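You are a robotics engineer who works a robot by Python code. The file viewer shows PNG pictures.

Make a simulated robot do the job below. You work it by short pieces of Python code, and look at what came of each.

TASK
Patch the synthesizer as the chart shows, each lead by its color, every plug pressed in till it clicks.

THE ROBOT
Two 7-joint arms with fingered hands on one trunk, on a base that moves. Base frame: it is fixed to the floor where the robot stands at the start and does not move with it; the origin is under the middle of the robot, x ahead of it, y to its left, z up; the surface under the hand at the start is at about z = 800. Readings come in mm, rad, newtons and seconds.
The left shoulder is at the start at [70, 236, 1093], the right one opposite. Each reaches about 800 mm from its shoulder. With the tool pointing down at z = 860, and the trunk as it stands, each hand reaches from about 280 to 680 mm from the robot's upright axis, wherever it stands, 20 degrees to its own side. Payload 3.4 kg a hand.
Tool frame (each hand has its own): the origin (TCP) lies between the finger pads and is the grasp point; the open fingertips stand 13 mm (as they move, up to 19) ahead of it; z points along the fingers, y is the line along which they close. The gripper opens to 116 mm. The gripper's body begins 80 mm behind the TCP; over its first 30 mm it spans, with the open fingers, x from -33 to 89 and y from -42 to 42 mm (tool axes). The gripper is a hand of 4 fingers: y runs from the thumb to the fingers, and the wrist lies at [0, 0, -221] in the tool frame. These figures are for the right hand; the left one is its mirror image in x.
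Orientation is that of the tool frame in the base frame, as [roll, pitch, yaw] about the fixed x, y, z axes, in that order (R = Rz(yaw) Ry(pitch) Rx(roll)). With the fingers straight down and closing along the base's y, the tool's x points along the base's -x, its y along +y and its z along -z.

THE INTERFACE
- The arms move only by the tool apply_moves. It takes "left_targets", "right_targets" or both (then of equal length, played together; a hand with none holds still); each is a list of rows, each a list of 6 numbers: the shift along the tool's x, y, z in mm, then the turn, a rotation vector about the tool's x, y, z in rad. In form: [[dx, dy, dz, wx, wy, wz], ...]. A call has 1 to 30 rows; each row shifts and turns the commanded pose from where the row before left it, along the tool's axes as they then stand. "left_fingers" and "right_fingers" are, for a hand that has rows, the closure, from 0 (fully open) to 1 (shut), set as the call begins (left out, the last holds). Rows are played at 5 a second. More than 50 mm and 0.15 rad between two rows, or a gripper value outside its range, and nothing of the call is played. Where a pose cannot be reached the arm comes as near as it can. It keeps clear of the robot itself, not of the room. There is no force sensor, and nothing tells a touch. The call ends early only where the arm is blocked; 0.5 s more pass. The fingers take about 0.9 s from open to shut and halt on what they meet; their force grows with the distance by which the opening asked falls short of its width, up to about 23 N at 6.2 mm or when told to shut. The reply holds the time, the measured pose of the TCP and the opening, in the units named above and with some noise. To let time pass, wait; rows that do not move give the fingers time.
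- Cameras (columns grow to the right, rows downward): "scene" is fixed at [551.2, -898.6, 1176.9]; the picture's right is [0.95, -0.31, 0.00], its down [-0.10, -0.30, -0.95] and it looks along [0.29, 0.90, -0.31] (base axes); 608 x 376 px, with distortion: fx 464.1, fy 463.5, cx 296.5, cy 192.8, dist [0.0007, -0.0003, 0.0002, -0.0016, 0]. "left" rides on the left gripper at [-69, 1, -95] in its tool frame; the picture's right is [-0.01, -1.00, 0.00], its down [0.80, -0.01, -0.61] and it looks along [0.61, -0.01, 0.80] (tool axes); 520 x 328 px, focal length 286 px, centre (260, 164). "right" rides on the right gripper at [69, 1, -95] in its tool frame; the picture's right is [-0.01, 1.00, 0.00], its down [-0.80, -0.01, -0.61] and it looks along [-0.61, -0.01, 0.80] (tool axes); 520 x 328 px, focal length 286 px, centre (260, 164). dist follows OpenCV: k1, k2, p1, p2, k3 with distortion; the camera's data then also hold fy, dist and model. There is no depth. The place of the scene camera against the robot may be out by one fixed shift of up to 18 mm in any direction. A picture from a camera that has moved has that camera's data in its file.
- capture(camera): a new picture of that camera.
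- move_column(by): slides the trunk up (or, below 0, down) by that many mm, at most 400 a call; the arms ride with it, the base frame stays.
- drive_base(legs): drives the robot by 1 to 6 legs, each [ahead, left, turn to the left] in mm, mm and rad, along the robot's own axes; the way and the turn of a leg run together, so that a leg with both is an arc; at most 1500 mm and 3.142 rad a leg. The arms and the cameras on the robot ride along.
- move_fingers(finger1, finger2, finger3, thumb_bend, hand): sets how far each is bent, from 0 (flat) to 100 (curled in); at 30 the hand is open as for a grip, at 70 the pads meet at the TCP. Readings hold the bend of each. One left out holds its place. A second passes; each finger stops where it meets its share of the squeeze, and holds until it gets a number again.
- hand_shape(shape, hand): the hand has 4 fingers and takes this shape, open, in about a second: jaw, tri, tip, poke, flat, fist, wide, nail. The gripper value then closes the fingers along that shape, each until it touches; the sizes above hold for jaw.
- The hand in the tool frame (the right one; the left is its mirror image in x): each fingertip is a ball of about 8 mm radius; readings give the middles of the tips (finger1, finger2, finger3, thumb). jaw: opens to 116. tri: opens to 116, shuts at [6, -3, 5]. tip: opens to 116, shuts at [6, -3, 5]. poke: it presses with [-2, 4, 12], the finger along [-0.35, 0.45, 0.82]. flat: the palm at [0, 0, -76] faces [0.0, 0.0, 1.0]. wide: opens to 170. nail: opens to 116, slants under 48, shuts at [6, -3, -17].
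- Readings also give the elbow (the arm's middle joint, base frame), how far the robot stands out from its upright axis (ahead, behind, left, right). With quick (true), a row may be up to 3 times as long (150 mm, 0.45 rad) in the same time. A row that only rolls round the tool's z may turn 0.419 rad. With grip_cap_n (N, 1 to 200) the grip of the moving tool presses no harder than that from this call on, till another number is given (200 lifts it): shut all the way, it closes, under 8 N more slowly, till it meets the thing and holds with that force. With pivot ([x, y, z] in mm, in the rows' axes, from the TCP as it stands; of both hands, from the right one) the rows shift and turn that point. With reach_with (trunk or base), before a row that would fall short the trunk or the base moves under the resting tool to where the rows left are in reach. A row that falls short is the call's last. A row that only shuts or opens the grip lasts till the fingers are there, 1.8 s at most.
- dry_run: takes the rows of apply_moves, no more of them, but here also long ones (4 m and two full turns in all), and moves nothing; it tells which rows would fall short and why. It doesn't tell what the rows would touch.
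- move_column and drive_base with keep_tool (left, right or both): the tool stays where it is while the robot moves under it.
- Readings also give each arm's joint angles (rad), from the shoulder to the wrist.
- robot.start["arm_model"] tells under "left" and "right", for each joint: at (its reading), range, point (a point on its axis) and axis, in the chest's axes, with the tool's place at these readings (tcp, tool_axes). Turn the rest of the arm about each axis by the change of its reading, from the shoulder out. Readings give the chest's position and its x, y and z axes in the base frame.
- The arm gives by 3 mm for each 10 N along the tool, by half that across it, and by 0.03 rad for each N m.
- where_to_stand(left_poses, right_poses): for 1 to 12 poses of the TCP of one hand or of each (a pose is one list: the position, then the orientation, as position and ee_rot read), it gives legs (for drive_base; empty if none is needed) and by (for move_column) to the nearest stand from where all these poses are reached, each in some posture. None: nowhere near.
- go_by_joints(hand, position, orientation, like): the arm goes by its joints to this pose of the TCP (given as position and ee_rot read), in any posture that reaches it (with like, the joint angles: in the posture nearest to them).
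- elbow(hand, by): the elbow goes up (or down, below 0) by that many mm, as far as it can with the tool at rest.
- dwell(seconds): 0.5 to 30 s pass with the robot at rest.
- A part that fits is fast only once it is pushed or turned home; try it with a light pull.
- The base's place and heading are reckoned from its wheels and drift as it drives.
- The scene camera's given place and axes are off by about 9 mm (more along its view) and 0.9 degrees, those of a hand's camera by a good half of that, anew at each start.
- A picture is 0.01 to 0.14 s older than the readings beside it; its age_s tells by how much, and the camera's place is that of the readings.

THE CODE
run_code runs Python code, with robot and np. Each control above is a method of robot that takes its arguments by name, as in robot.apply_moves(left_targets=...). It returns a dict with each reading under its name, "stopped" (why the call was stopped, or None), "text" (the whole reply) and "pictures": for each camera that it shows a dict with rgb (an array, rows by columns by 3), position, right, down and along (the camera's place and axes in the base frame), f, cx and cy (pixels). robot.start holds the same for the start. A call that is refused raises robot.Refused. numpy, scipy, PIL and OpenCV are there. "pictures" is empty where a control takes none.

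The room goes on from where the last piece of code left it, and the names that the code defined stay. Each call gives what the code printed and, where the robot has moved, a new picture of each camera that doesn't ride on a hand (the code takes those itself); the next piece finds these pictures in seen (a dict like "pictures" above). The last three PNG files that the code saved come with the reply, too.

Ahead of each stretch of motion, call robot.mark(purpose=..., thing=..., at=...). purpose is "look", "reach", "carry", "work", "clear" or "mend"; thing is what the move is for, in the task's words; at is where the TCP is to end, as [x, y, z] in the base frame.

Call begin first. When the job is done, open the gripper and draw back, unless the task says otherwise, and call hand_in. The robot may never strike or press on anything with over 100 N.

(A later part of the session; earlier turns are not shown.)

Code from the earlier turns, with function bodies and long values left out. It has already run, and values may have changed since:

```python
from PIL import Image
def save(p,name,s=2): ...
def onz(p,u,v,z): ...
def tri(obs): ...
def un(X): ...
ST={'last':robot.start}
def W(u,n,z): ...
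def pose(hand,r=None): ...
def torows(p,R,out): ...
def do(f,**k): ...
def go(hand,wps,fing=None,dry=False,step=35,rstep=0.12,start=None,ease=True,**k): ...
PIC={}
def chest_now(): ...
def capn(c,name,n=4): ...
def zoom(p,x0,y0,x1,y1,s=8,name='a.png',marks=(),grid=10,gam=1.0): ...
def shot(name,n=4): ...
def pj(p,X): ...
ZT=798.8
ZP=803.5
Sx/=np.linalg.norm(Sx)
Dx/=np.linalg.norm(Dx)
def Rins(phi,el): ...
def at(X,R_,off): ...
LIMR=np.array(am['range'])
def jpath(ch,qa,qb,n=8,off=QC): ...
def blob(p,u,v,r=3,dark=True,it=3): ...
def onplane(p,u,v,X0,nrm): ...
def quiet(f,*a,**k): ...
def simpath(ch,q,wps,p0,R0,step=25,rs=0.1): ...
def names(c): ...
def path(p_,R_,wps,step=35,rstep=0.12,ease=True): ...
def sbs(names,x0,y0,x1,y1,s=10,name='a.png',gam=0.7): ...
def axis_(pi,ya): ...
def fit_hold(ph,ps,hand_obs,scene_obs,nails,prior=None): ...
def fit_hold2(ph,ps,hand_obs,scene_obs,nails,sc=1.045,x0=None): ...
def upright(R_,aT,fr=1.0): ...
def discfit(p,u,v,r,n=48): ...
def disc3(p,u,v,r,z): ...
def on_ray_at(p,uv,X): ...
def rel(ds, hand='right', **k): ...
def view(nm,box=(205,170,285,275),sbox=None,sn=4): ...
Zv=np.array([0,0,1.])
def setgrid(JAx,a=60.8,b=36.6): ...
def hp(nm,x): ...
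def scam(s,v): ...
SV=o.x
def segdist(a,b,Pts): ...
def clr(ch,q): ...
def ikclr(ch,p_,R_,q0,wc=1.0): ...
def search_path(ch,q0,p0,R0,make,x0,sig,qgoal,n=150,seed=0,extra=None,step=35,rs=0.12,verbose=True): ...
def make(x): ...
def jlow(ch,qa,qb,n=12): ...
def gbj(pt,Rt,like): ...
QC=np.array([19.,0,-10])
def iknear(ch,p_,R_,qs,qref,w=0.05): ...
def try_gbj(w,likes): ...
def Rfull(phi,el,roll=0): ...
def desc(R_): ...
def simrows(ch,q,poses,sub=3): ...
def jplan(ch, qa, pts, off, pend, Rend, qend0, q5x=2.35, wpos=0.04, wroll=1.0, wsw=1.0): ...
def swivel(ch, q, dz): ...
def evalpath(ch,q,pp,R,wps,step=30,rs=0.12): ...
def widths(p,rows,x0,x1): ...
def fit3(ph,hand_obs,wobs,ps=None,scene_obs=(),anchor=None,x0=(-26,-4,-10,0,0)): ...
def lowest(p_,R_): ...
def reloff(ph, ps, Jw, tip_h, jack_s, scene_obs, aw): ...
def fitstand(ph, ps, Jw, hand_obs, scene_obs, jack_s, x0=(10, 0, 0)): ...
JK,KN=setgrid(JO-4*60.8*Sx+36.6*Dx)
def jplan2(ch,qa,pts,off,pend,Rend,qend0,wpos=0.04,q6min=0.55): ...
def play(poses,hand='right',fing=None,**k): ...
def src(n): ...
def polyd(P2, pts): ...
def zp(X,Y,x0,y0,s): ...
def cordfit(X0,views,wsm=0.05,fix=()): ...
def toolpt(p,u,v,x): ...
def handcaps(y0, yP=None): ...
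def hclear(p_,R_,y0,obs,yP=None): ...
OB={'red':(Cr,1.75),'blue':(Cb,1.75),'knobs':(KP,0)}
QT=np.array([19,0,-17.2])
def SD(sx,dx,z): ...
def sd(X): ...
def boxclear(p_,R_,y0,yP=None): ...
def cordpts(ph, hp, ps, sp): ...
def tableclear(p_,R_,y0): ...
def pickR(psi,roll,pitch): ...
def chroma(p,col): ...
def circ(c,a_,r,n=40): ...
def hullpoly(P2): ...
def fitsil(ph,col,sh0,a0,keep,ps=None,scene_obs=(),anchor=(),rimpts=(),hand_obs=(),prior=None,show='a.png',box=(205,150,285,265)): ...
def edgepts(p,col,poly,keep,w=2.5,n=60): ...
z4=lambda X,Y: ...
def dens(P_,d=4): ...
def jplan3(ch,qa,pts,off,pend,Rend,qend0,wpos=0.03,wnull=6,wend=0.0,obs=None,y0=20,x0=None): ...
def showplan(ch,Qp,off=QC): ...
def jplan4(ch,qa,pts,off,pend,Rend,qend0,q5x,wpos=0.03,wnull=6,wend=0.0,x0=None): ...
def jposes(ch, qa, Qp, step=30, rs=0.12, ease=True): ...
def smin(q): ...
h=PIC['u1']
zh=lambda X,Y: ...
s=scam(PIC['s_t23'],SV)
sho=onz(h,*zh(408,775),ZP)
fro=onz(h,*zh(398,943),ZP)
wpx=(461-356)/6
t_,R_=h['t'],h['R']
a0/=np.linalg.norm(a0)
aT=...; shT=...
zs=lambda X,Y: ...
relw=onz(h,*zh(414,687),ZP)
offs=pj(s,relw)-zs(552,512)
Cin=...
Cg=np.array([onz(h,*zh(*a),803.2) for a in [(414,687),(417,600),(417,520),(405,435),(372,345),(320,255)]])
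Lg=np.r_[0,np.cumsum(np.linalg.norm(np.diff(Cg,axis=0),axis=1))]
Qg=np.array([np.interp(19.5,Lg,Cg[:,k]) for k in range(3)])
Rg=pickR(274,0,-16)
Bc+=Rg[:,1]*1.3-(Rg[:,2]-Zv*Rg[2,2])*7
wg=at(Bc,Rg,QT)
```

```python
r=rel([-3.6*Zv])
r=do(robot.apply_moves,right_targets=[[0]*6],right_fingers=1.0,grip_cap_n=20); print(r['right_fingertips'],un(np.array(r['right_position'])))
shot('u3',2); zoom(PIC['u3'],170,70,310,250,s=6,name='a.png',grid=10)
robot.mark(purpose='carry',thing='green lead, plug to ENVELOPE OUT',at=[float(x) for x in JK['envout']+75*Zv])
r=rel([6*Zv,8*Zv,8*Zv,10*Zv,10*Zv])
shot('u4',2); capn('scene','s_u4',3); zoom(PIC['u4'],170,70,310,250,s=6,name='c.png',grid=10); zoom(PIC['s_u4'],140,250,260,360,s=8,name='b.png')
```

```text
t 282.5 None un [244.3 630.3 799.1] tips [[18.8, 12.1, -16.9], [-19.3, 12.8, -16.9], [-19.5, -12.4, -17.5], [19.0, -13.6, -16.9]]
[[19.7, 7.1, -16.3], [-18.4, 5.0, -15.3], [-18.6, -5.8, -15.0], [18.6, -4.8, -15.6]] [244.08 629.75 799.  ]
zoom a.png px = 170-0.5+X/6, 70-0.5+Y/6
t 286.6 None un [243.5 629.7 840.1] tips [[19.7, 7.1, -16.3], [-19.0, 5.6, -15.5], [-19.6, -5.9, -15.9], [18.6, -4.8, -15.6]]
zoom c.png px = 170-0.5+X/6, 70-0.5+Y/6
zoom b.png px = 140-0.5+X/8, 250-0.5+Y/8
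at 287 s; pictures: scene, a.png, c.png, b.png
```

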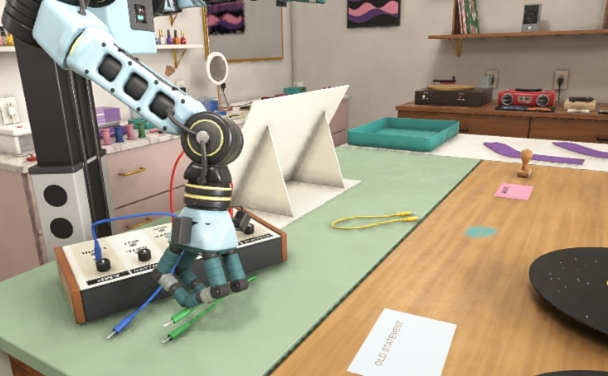

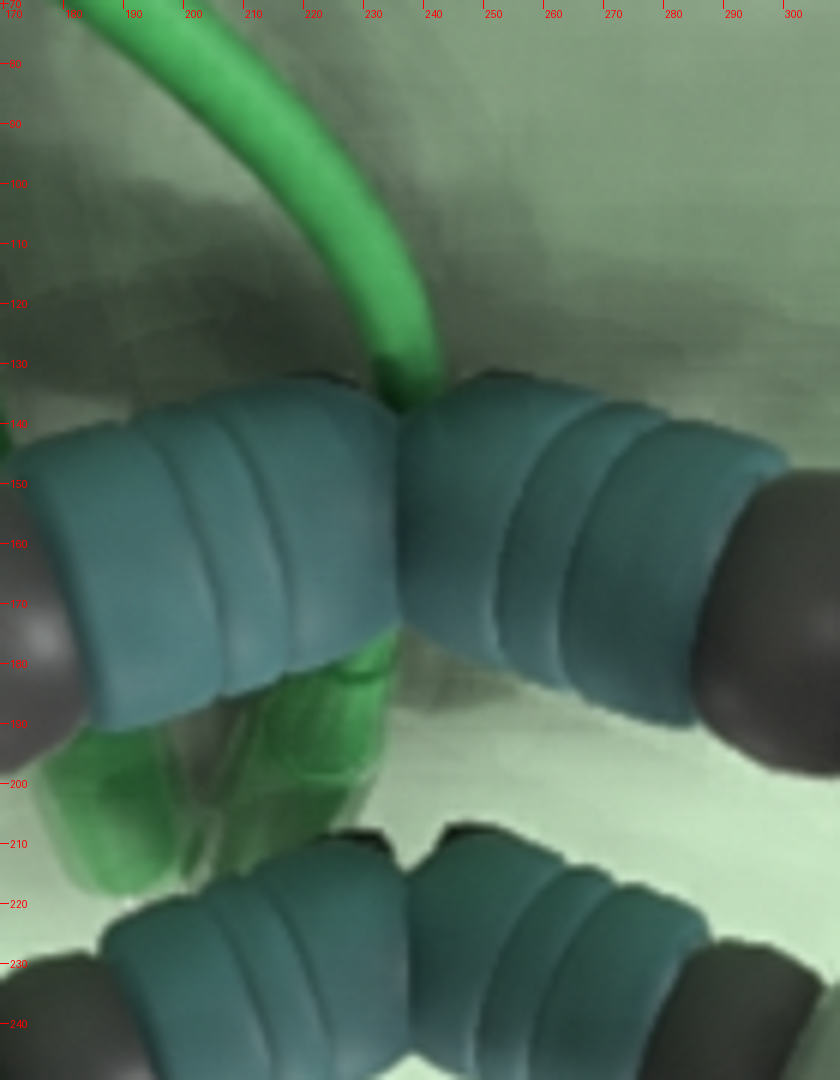

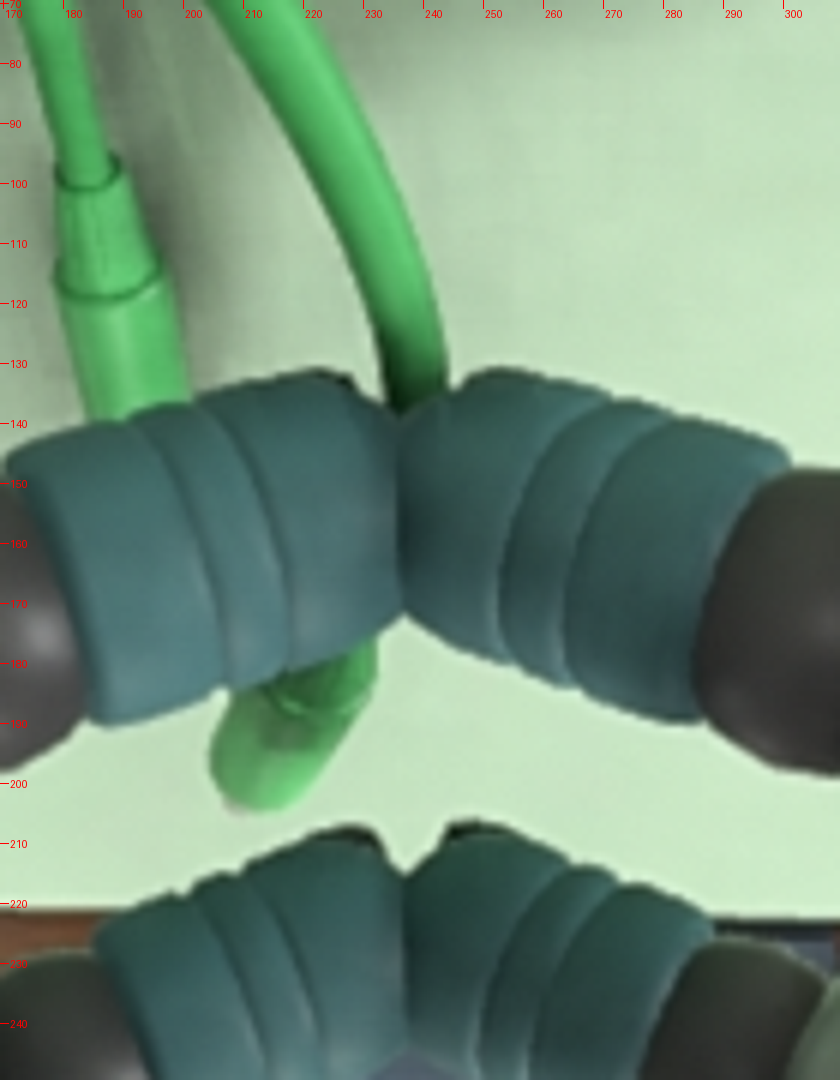

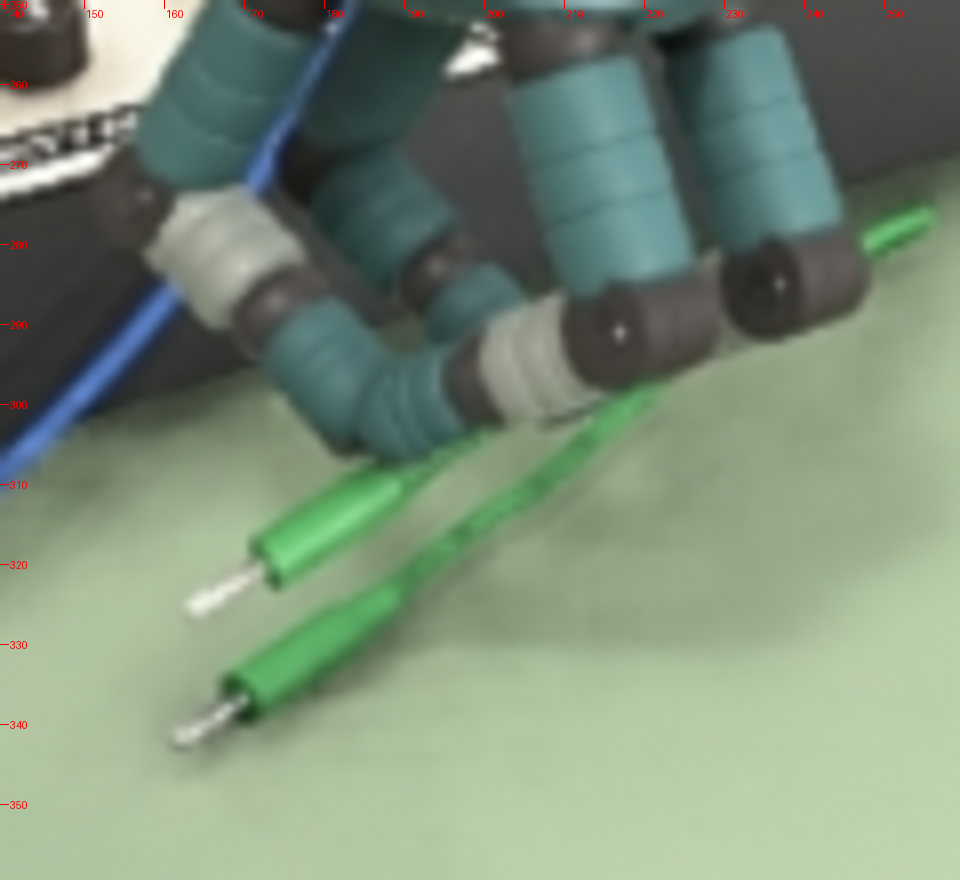

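```python
r=do(robot.move_column,by=110); print(r['stopped'],un(np.array(r['right_position'])),r['right_fingertips'],r['right_joint angles'])
ch=chest_now(); q=np.array(r['right_joint angles']); p0,R0=pose('right')
J=JK['envout']; Rend=Rins(-24,26); wend=at(J+128*Zv,Rend,QC)
qe,e,m=iknear(ch,*wend,np.array([-0.5,0.9,-0.7,1.78,2.3,1.5,0.8]),np.array([-0.5,0.9,-0.7,1.78,2.3,1.5,0.8])); print(qe.round(2),e,m)
pts_=[W(*a) for a in [(262,603,985),(265,565,1005),(275,525,1015),(290,485,1020),(303,448,1022),(314,418,1010)]]
TIP=np.array([-40,-5,20.])
for q5x in (2.6,):
    Qp=jplan4(ch,q,pts_,QC,*wend,qe,q5x); showplan(ch,Qp)
    poses=jposes(ch,q,Qp,step=26,rs=0.1); Qs,e=simrows(ch,q,poses,sub=2)
    print(len(poses),e,np.abs(np.diff(Qs,axis=0)).max(),Qs[-1].round(2),'smin %.3f'%min(smin(x) for x in Qs),'lim',np.minimum(Qs-LIMR[:,0],LIMR[:,1]-Qs).min(),[min(hclear(a,b,7,{k:OB[k]})[k] for a,b in poses) for k in ('red','blue')])
    print(Qs[::3].round(2)); print('tip to blue',min(np.linalg.norm(OB['blue'][0]-(a+b@TIP),axis=1).min() for a,b in poses))
print(robot.dry_run(right_targets=torows(p0,R0,poses)[:30])['text'])
capn('scene','s_u5',2); zoom(PIC['s_u5'],80,140,300,360,s=4,name='b.png')
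```

```text
None [243.3 630.4 950.8] [[19.7, 7.1, -16.3], [-19.0, 5.6, -15.5], [-19.6, -5.9, -15.9], [18.6, -4.8, -15.6]] [0.405, 1.285, -0.965, 1.072, 1.271, -1.056, 0.389]
[-0.7   1.07 -0.72  1.98  2.4   1.61  0.93] 3.8011699140207823e-05 0.39595991956132504
[ 0.19  1.56 -0.98  1.28  1.81 -0.77  0.48] [263. 602. 985.] z [-0.01  0.06 -1.  ] x [0.97 0.25 0.01]
[ 0.1   1.8  -1.17  1.58  2.23 -0.34  0.58] [ 266.  566. 1004.] z [ 0.11  0.19 -0.97] x [0.83 0.53 0.2 ]
[-0.08  1.91 -1.27  1.91  2.36  0.37  0.68] [ 275.  529. 1013.] z [ 0.09  0.5  -0.86] x [0.68 0.6  0.42]
[-0.12  1.81 -1.41  2.07  2.34  0.93  0.73] [ 290.  486. 1019.] z [ 0.05  0.71 -0.7 ] x [0.55 0.56 0.61]
[-0.15  1.63 -1.47  2.11  2.34  1.33  0.82] [ 303.  448. 1022.] z [-0.02  0.83 -0.56] x [0.36 0.53 0.77]
[-0.17  1.42 -1.45  2.08  2.43  1.59  0.96] [ 314.  419. 1010.] z [-0.16  0.86 -0.48] x [0.1  0.5  0.86]
[-0.16  1.2  -1.37  1.98  2.6   1.76  1.12] [319. 404. 984.] z [-0.37  0.82 -0.44] x [-0.18  0.4   0.9 ]
26 0.00018528244594683764 0.20086232965932005 [-0.14  1.2  -1.38  1.98  2.6   1.76  1.12] smin 0.079 lim 0.24915378919020004 [(np.float64(51.3), 'Q-p'), (np.float64(64.2), 'P-d')]
[[ 0.37  1.32 -0.96  1.09  1.33 -1.03  0.4 ]
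 [ 0.21  1.51 -0.95  1.23  1.71 -0.83  0.46]
 [ 0.12  1.71 -1.07  1.44  2.09 -0.55  0.53]
 [ 0.07  1.86 -1.24  1.7   2.25 -0.11  0.67]
 [-0.13  1.91 -1.27  1.95  2.36  0.47  0.71]
 [-0.14  1.79 -1.41  2.08  2.34  1.    0.74]
 [-0.15  1.6  -1.48  2.11  2.35  1.38  0.84]
 [-0.15  1.41 -1.46  2.08  2.44  1.6   0.97]
 [-0.14  1.23 -1.4   2.    2.58  1.74  1.1 ]]
tip to blue 36.19212513517325
every row is in reach
right fingertips at the last pose, as now bent (base frame): [[494.0, -109.0, 986.0], [492.0, -93.0, 951.0], [503.0, -90.0, 951.0], [506.0, -106.0, 986.0]]
zoom b.png px = 80-0.5+X/4, 140-0.5+Y/4
at 289 s; pictures: scene, b.png
```

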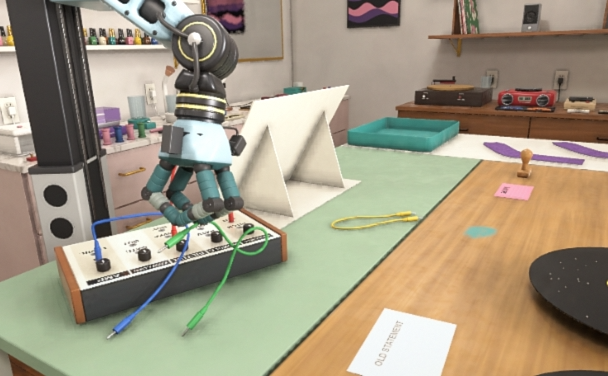

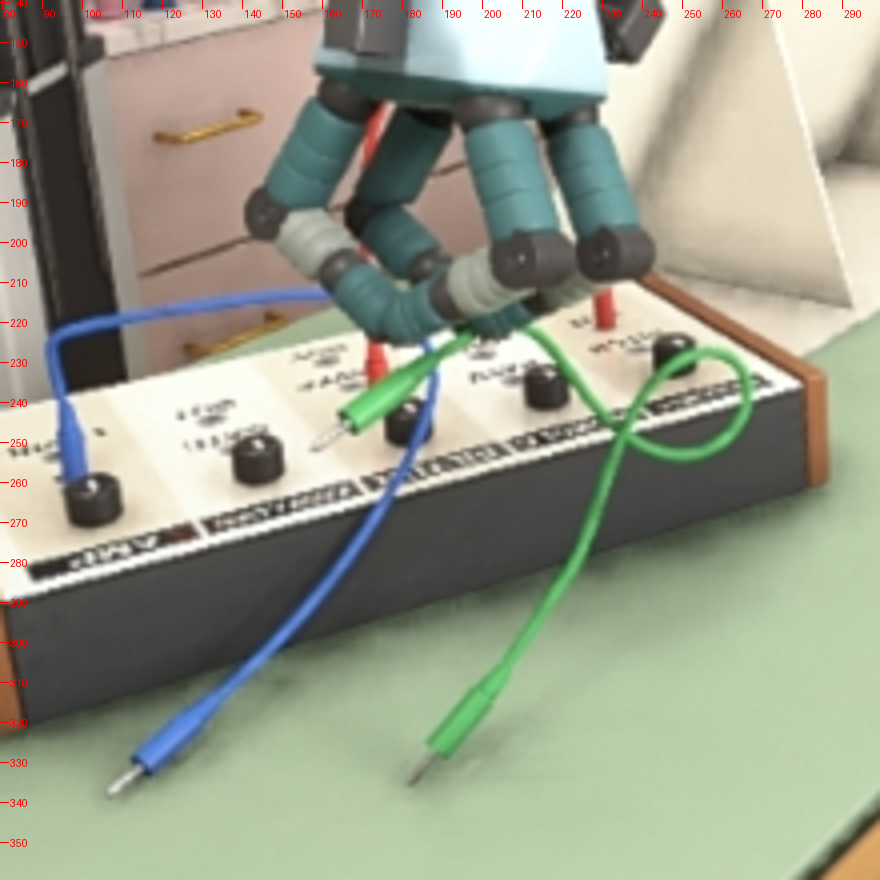

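```python
Rend=Rins(-14,26); wend=at(J+128*Zv,Rend,QC)
qe,e,m=iknear(ch,*wend,np.array([-0.5,0.9,-0.7,1.78,2.3,1.5,0.8]),np.array([-0.5,0.9,-0.7,1.78,2.3,1.5,0.8]))
Qp=jplan4(ch,q,pts_,QC,*wend,qe,2.6,wend=0.5,x0=Qp); showplan(ch,Qp)
poses=jposes(ch,q,Qp,step=26,rs=0.1); Qs,e=simrows(ch,q,poses,sub=2)
cl=[min(hclear(a,b,7,{k:OB[k]})[k] for a,b in poses) for k in ('red','blue')]; tb=min(np.linalg.norm(OB['blue'][0]-(a+b@TIP),axis=1).min() for a,b in poses)
print(len(poses),e,np.abs(np.diff(Qs,axis=0)).max(),Qs[-1].round(2),'smin %.3f'%min(smin(x) for x in Qs),cl,tb)
txt=robot.dry_run(right_targets=torows(p0,R0,poses)[:30])['text']
if 'every row is in reach' in txt and e<0.01 and tb>15 and np.abs(np.diff(Qs,axis=0)).max()<0.4:
    r=play(poses); print(r['right_fingertips'])
    r=do(robot.move_fingers,hand='right',finger2=58,finger3=58)
    capn('scene','s_u6',3); shot('u6',3); zoom(PIC['s_u6'],60,110,300,360,s=4,name='b.png'); save(PIC['u6'],'a.png',2)
```

```text
[ 0.22  1.53 -0.97  1.24  1.77 -0.85  0.55] [262. 602. 985.] z [-0.03  0.01 -1.  ] x [ 0.95  0.31 -0.02]
[ 0.14  1.75 -1.12  1.47  2.21 -0.6   0.71] [ 266.  565. 1005.] z [ 0.12  0.04 -0.99] x [0.75 0.65 0.12]
[ 0.14  1.92 -1.3   1.78  2.46 -0.22  0.89] [ 275.  526. 1014.] z [ 0.17  0.19 -0.97] x [0.44 0.86 0.24]
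[ 0.07  1.97 -1.41  2.07  2.54  0.31  0.97] [ 290.  487. 1019.] z [ 0.11  0.4  -0.91] x [0.24 0.88 0.41]
[ 0.05  1.86 -1.54  2.23  2.52  0.84  1.  ] [ 303.  450. 1021.] z [ 0.02  0.6  -0.8 ] x [0.11 0.79 0.6 ]
[ 0.01  1.6  -1.61  2.2   2.48  1.32  1.07] [ 314.  421. 1009.] z [-0.08  0.75 -0.66] x [-0.01  0.66  0.75]
[-0.02  1.25 -1.6   1.96  2.48  1.71  1.16] [319. 404. 984.] z [-0.22  0.87 -0.44] x [-0.11  0.43  0.9 ]
26 4.4915259466291845e-06 0.19211584105661073 [ 0.01  1.25 -1.64  1.96  2.49  1.71  1.17] smin 0.111 [(np.float64(56.8), 'Q-p'), (np.float64(66.8), 'P+n')] 44.71860238221505
t 294.6 None [319.7 404.2 960.7] [318.8 404.9 962. ] [-0.07, 1.255, -1.559, 1.967, 2.461, 1.702, 1.152]
[[19.7, 7.1, -16.3], [-19.0, 5.6, -15.5], [-19.6, -5.9, -15.9], [18.6, -4.8, -15.6]]
zoom b.png px = 60-0.5+X/4, 110-0.5+Y/4
at 296 s; pictures: scene, b.png, a.png
```

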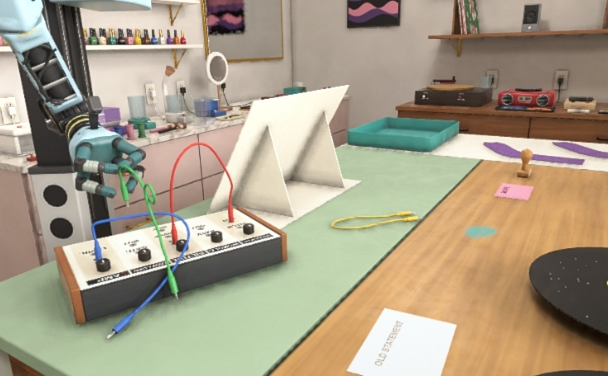

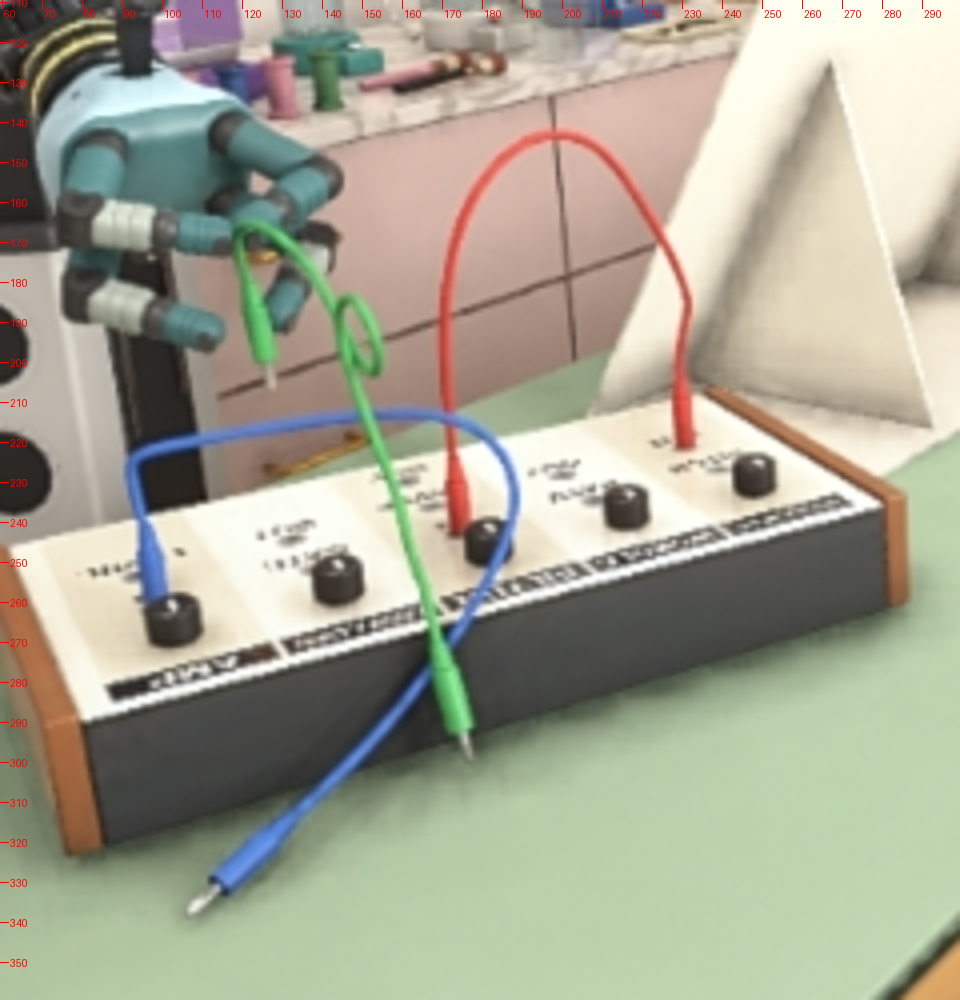

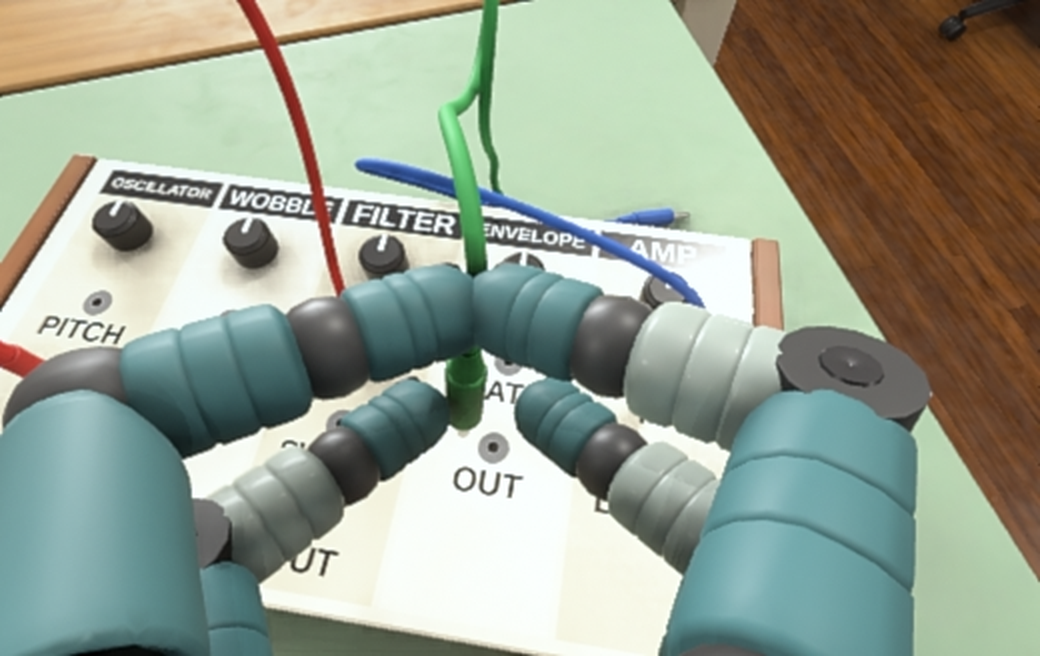

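```python
p0,R0=pose('right'); w=(p0+65*Dx+60*Zv-8*Sx,R0)
ch=chest_now(); q=np.array(ST['last']['right_joint angles'])
poses,Qs,e,m,dq=evalpath(ch,q,p0,R0,[(p0+22*Dx+32*Zv-4*Sx,R0),w],step=22); print(e,m.min(),Qs[-1].round(2),[min(hclear(a,b,7,{k:OB[k]},yP=27)[k] for a,b in poses) for k in ('red','blue')])
robot.mark(purpose='mend',thing='green lead (open its curl, free plug away from the wall)',at=[float(x) for x in w[0]])
if e<0.01 and m.min()>0.05: r=play(poses)
capn('scene','s_u7',1); shot('u7',1); zoom(PIC['s_u7'],60,80,300,360,s=4,name='b.png'); save(PIC['u7'],'a.png',2)
```

```text
0.00015384808476977802 0.31731933254088296 [-0.03  1.57 -1.52  2.13  2.53  1.55  1.19] [(np.float64(37.6), 'P-p'), (np.float64(60.8), 'P+n')]
t 298.0 None [ 286.5  459.8 1021.1] [ 285.2  459.7 1020.5] [-0.045, 1.56, -1.504, 2.14, 2.519, 1.566, 1.189]
zoom b.png px = 60-0.5+X/4, 80-0.5+Y/4
at 298 s; pictures: scene, b.png, a.png
```

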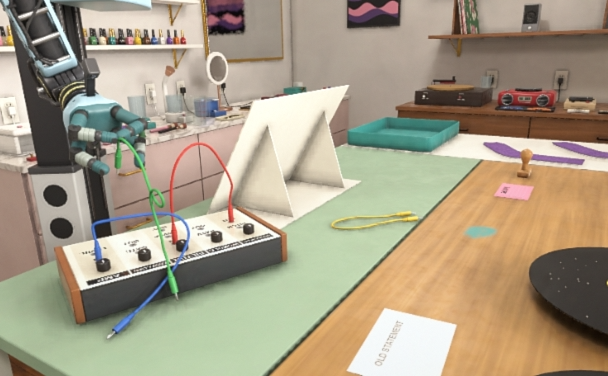

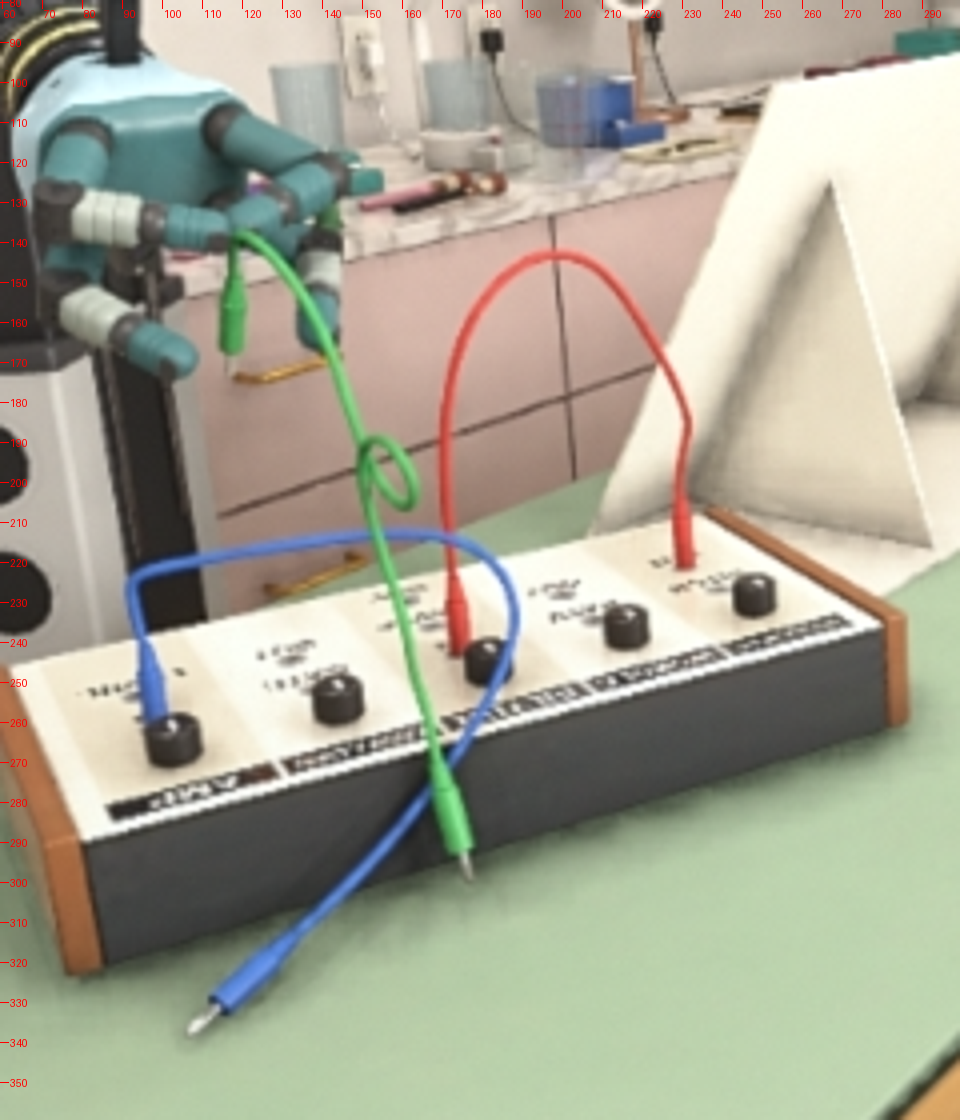

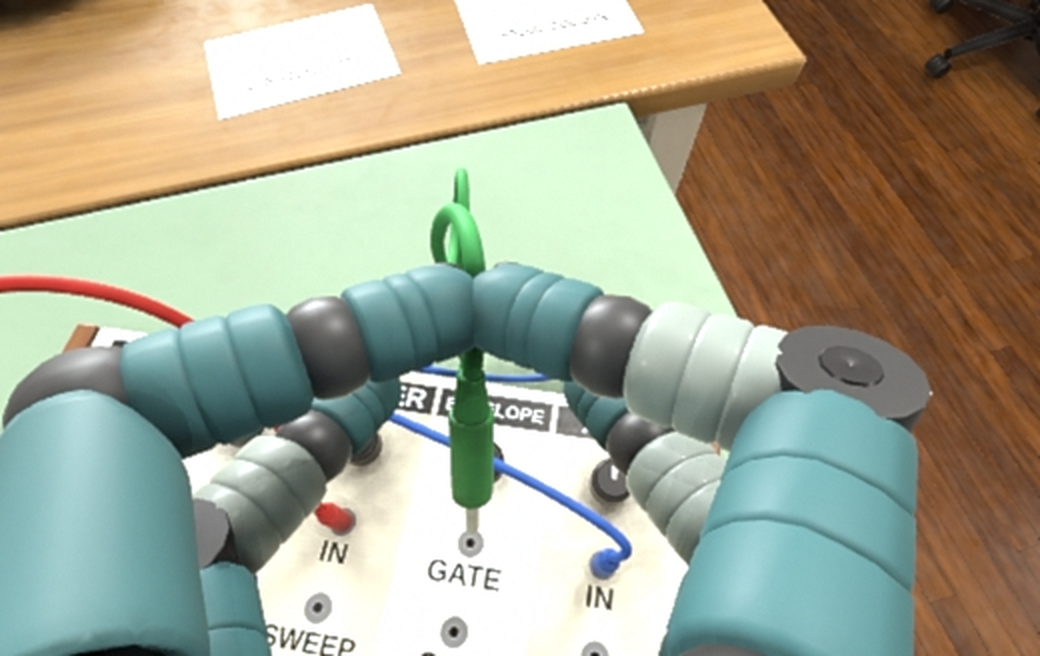

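```python
p0,R0=pose('right'); w=(p0+45*Dx+55*Zv,R0)
ch=chest_now(); q=np.array(ST['last']['right_joint angles'])
poses,Qs,e,m,dq=evalpath(ch,q,p0,R0,[w],step=22); print(e,m.min(),Qs[-1].round(2))
robot.mark(purpose='mend',thing='green lead (open its curl, free plug away from the wall)',at=[float(x) for x in w[0]])
if e<0.01 and m.min()>0.05: r=play(poses)
fr=[]
for i in range(4):
    c=robot.capture(camera='scene')['pictures']['scene']; fr.append(c['rgb'][60:330,80:230])
Image.fromarray(np.hstack(fr)).resize((150*4*2,270*2),Image.LANCZOS).save('b.png')
shot('u8',1); save(PIC['u8'],'a.png',2)
```

```text
0.0001679878557325943 0.2666445270620801 [ 0.    1.82 -1.46  2.25  2.58  1.4   1.22]
t 299.5 None [ 266.9  502.3 1077.2] [ 267.7  500.6 1076.1] [-0.007, 1.82, -1.459, 2.253, 2.58, 1.415, 1.223]
at 302 s; pictures: scene, b.png, a.png
```

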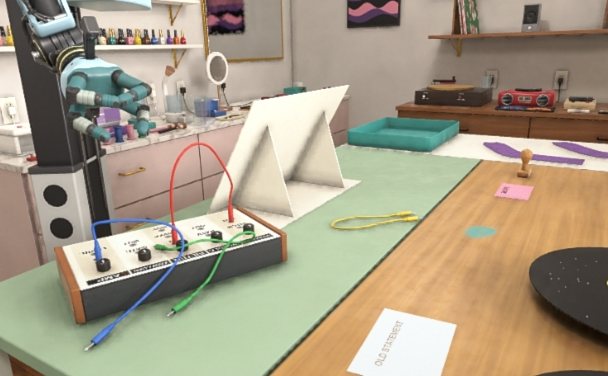

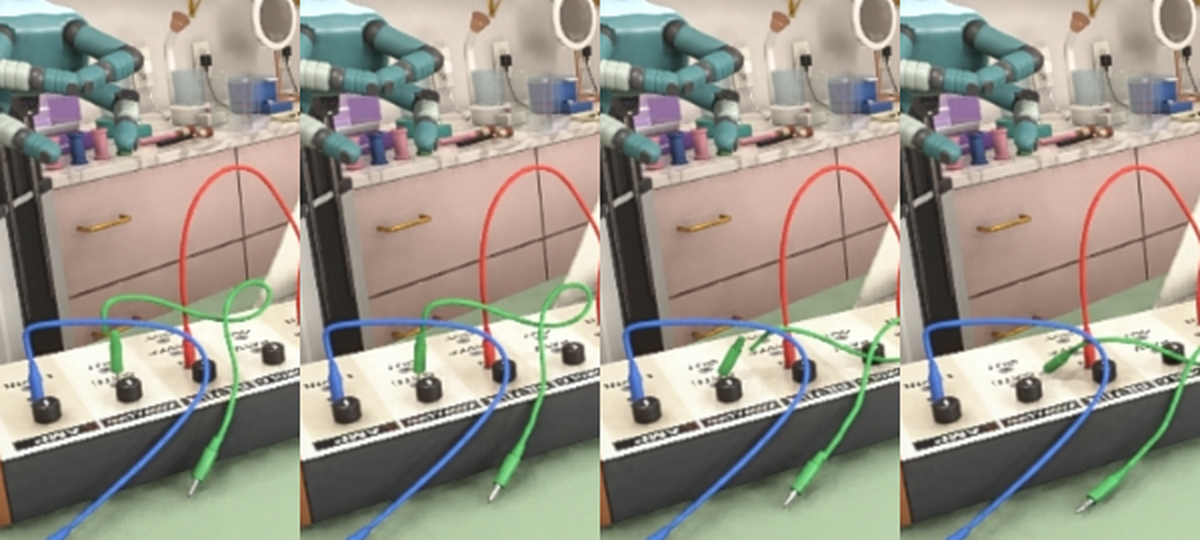

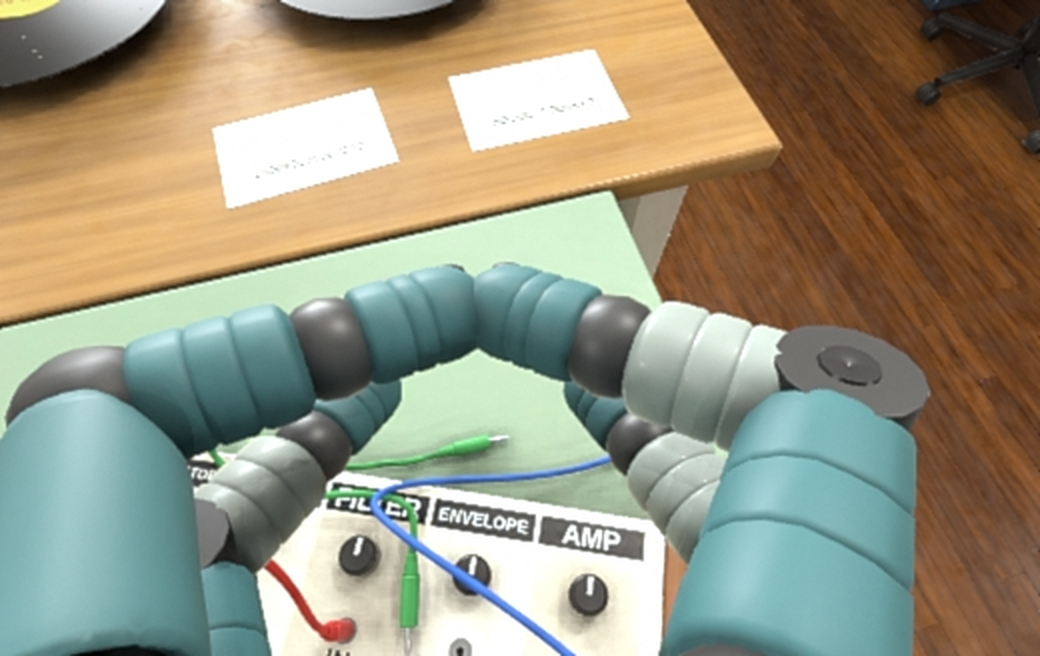

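```python
capn('scene','s_u9',4); shot('u9',4); zoom(PIC['s_u9'],70,195,290,360,s=5,name='b.png'); zoom(PIC['u9'],90,190,350,328,s=5,name='a.png')
print(ST['last']['right_fingertips'])
```

```text
zoom b.png px = 70-0.5+X/5, 195-0.5+Y/5
zoom a.png px = 90-0.5+X/5, 190-0.5+Y/5
[[19.7, 7.1, -16.3], [-18.7, 26.1, 5.3], [-19.5, -26.8, 4.1], [19.8, -4.0, -15.7]]
at 302 s; pictures: b.png, a.png
```

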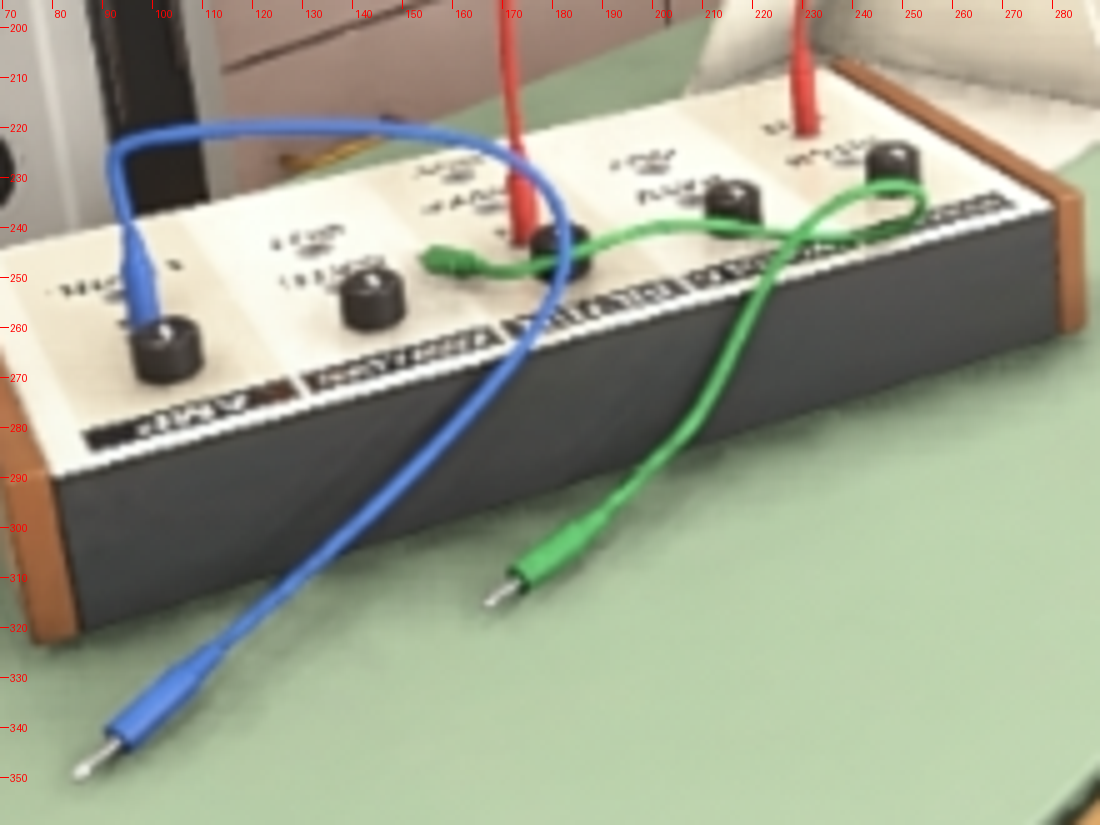

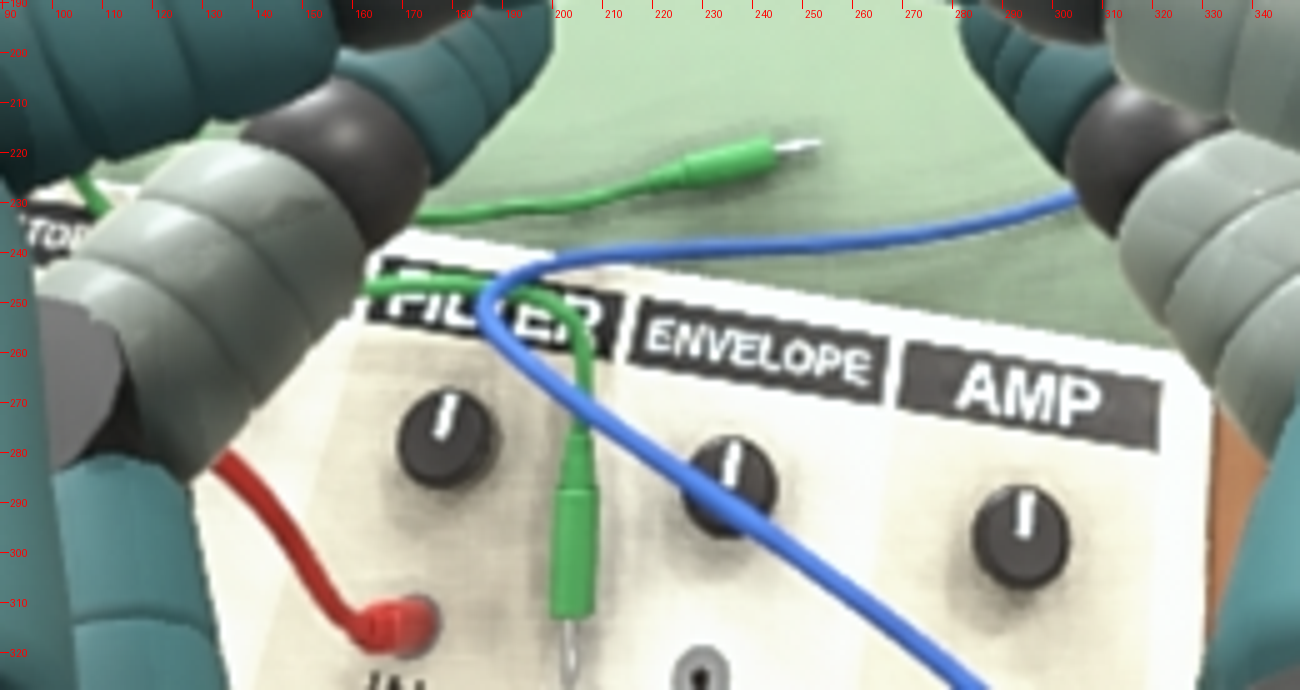

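```python
h=PIC['u9']; s=scam(PIC['s_u9'],SV); zh=lambda X,Y:np.array(zp(X,Y,90,190,5)); zs=lambda X,Y:np.array(zp(X,Y,70,195,5))
ptsG={'tip':((488,603),(818,144)),'front':((520,578),(772,152)),'sh':((585,535),(685,172)),'rel':((605,512),(648,180))}
for k,(a,b) in ptsG.items():
    X,e=tri([(s,*zs(*a)),(h,*zh(*b))]); print(k,un(X).round(1),sd(X),e)
Xt=onz(s,*zs(488,603),800.7); print('tip by scene',un(Xt),sd(Xt),'by hand',un(onz(h,*zh(818,144),800.7)))
Cg2=cordpts(h,[zh(*a) for a in [(648,180),(600,196),(560,205),(500,212),(425,217)]],s,[zs(*a) for a in [(605,512),(650,470),(690,425),(715,375),(745,305),(790,240)]])
for X in Cg2: print(un(X).round(1),sd(X),np.linalg.norm(X-Cg2[0]).round(1))
Bt=onz(s,*zs(80,773),800.7); print('blue tip',un(Bt),sd(Bt))
sb=np.array([zs(*a) for a in [(130,225),(118,180),(116,155),(150,137),(250,127),(350,128),(450,138),(510,158),(550,195),(563,245),(553,295),(515,355),(450,425),(380,495),(300,575),(215,655)]])
hb=np.array([zh(*a) for a in [(975,685),(850,595),(730,512),(600,420),(530,365),(492,320),(492,295),(530,270),(600,257),(750,248),(900,237),(1000,220),(1070,200)]])
X0=np.array([W(*a) for a in [(248,412,890),(250,420,918),(280,450,920),(305,480,912),(325,510,890),(305,530,862),(270,535,838),(235,535,820),(195,530,808)]])
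Xb,Cb,o=cordfit(X0,[(s,sb,0.7),(h,hb,0.8)],wsm=0.08,fix=[(0,JK['ampin']+34.3*Zv,2),(-1,Bt+W(47,5,0)-W(0,0,0)+7*Zv,5)])
print(o.fun[:29].round(1)); Lb=np.r_[0,np.cumsum(np.linalg.norm(np.diff(Cb,axis=0),axis=1))]; print('len',Lb[-1])
for s_ in range(0,int(Lb[-1]),25):
    X=np.array([np.interp(Lb[-1]-s_,Lb,Cb[:,k]) for k in range(3)]); print(s_,un(X).round(1),sd(X))
OB['blue']=(np.vstack([Cb,dens(np.array([Cb[-1],Bt])),dens(np.array([Cb[0],JK['ampin']]))]),2.5)
```

```text
tip [253.9 555.6 803.2] [-220.8   50.9  803.2] [array([-0.5,  0.1]), array([-0.5, -0.2])]
front [266.3 556.  804.9] [-209.4   46.1  804.9] [array([-0.2,  0.1]), array([-0.2, -0.1])]
sh [290.6 556.7 806.3] [-187.    36.5  806.3] [array([-0.6,  0.2]), array([-0.6, -0.2])]
rel [300.2 556.1 809.1] [-178.5   32.   809.1] [array([-0.3,  0.1]), array([-0.3, -0.1])]
tip by scene [257.18 552.6  800.7 ] [-219.    46.8  800.7] by hand [253.2  555.84 800.7 ]
[299.8 555.8 809. ] [-179.    31.9  809. ] 0.0
[312.8 554.6 810.2] [-167.7   25.3  810.2] 13.1
[323.1 554.3 812.5] [-158.5   20.8  812.5] 23.6
[337.5 554.9 818.4] [-145.2   15.3  818.4] 38.9
[353.3 554.7 831.4] [-130.9    8.5  831.4] 58.1
blue tip [148.76 522.08 800.7 ] [-330.3   64.5  800.7]
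[ 1.5  0.5 -1.8  0.7  0.6  0.1  0.2 -0.5  0.2  0.2 -0.5  0.2  0.2 -0.1 -0.   0.4  0.1 -0.4  0.1  0.3 -0.1 -0.3 -0.1 -0.2  0.2  0.  -0.   0.1 -0.1]
len 329.96805340247226
0 [191.6 521.3 810.6] [-291.7   45.9  810.6]
25 [215.7 520.1 817.1] [-270.4   34.7  817.1]
50 [239.1 520.4 825.7] [-248.9   25.2  825.7]
75 [262.1 522.2 835.5] [-227.3   17.2  835.5]
100 [284.7 525.2 845.8] [-205.6   10.4  845.8]
125 [306.  526.9 858.6] [-185.5    3.   858.6]
150 [323.5 524.1 876. ] [-170.7   -6.8  876. ]
175 [328.3 512.3 896.4] [-171.3  -19.5  896.4]
200 [317. 495. 910.] [-188.8  -30.5  910. ]
225 [301.  477.  916.3] [-210.9  -40.2  916.3]
250 [283.9 459.1 919.4] [-234.   -49.3  919.4]
275 [266.7 441.2 922.4] [-257.1  -58.3  922.4]
300 [252.1 422.7 916.4] [-278.1  -69.   916.4]
325 [251.4 413.8 893.8] [-282.4  -76.8  893.8]
at 302 s; pictures: none, as the robot has not moved
```

```python
ch=chest_now(); q=np.array(ST['last']['right_joint angles']); p0,R0=pose('right')
Rg=pickR(250,0,0); wpre=at(SD(-62,15,945),Rg,QT)
qe,e,m=iknear(ch,*wpre,np.array([0.6,1.16,-1.4,0.8,1.5,-0.9,0.25]),np.array([0.5,1.2,-1.2,1.0,1.5,-0.9,0.4])); print(qe.round(2),e,m)
print(un(p0+R0@QC),un(wpre[0]+Rg@QC))
pts_=[W(*a) for a in [(280,530,1075),(300,555,1050),(330,575,1022),(362,588,995),(392,592,968)]]
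Qp=jplan4(ch,q,pts_,QC,*wpre,qe,2.55); showplan(ch,Qp)
poses=jposes(ch,q,Qp); Qs,e=simrows(ch,q,poses,sub=2)
cl=[min(hclear(a,b,20,{k:OB[k]})[k] for a,b in poses) for k in ('red','blue')]
print(len(poses),e,np.abs(np.diff(Qs,axis=0)).max(),Qs[-1].round(2),'smin %.3f'%min(smin(x) for x in Qs),cl,np.min([clr(ch,x) for x in Qs],axis=0).round(0))
txt=robot.dry_run(right_targets=torows(p0,R0,poses)[:30])['text']; print(txt[:100])
```

```text
[ 0.54  1.28 -1.18  1.36  1.41 -0.92  1.03] 4.4348120374266174e-05 1.082992064514618
[ 267.05  501.56 1098.66] [413.12 589.46 937.8 ]
[ 0.02  1.87 -1.4   2.17  2.57  1.06  1.25] [ 280.  531. 1075.] z [-0.09  0.81 -0.58] x [-0.13  0.56  0.82]
[ 0.06  1.89 -1.32  2.06  2.56  0.67  1.28] [ 300.  556. 1049.] z [ 0.06  0.7  -0.72] x [-0.13  0.72  0.69]
[ 0.1   1.83 -1.23  1.88  2.52  0.24  1.29] [ 330.  577. 1021.] z [ 0.22  0.52 -0.83] x [-0.07  0.85  0.52]
[ 0.22  1.68 -1.18  1.64  2.39 -0.22  1.2 ] [363. 589. 995.] z [ 0.35  0.29 -0.89] x [0.17 0.92 0.36]
[ 0.32  1.48 -1.09  1.44  1.96 -0.63  1.11] [392. 590. 968.] z [ 0.29  0.06 -0.95] x [0.61 0.76 0.24]
[ 0.5   1.27 -1.12  1.36  1.4  -0.94  1.03] [413. 589. 938.] z [ 0. -0. -1.] x [0.94 0.34 0.  ]
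19 7.481969403397245e-05 0.20536054009874594 [ 0.53  1.28 -1.17  1.36  1.41 -0.93  1.03] smin 0.050 [(np.float64(32.5), 'P-p'), (np.float64(73.3), 'P-d')] [430. 247. 230.]
every row is in reach
right fingertips at the last pose, as now bent (base frame): [[693.0, -203.0,
at 302 s; pictures: scene
```

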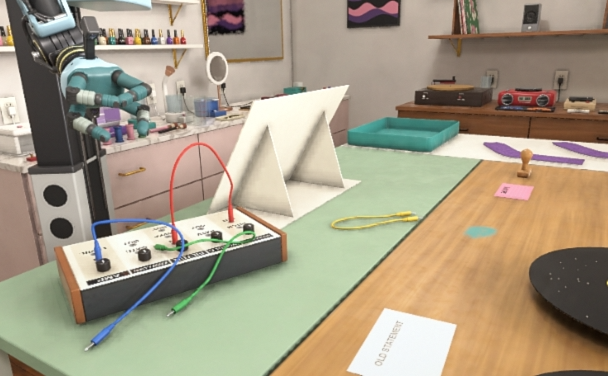

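```python
robot.mark(purpose='mend',thing='green lead (shift it off the panel)',at=[float(x) for x in wpre[0]-65*Zv])
r=play(poses,fing=0.8)
capn('scene','s_v0',4); shot('v0',4); save(PIC['v0'],'a.png',2); zoom(PIC['s_v0'],150,200,290,320,s=7,name='b.png')
```

```text
t 306.3 None [395.9 581.  927.7] [395.3 583.  927.8] [0.548, 1.293, -1.206, 1.391, 1.407, -0.913, 1.052]
zoom b.png px = 150-0.5+X/7, 200-0.5+Y/7
at 306 s; pictures: scene, a.png, b.png
```

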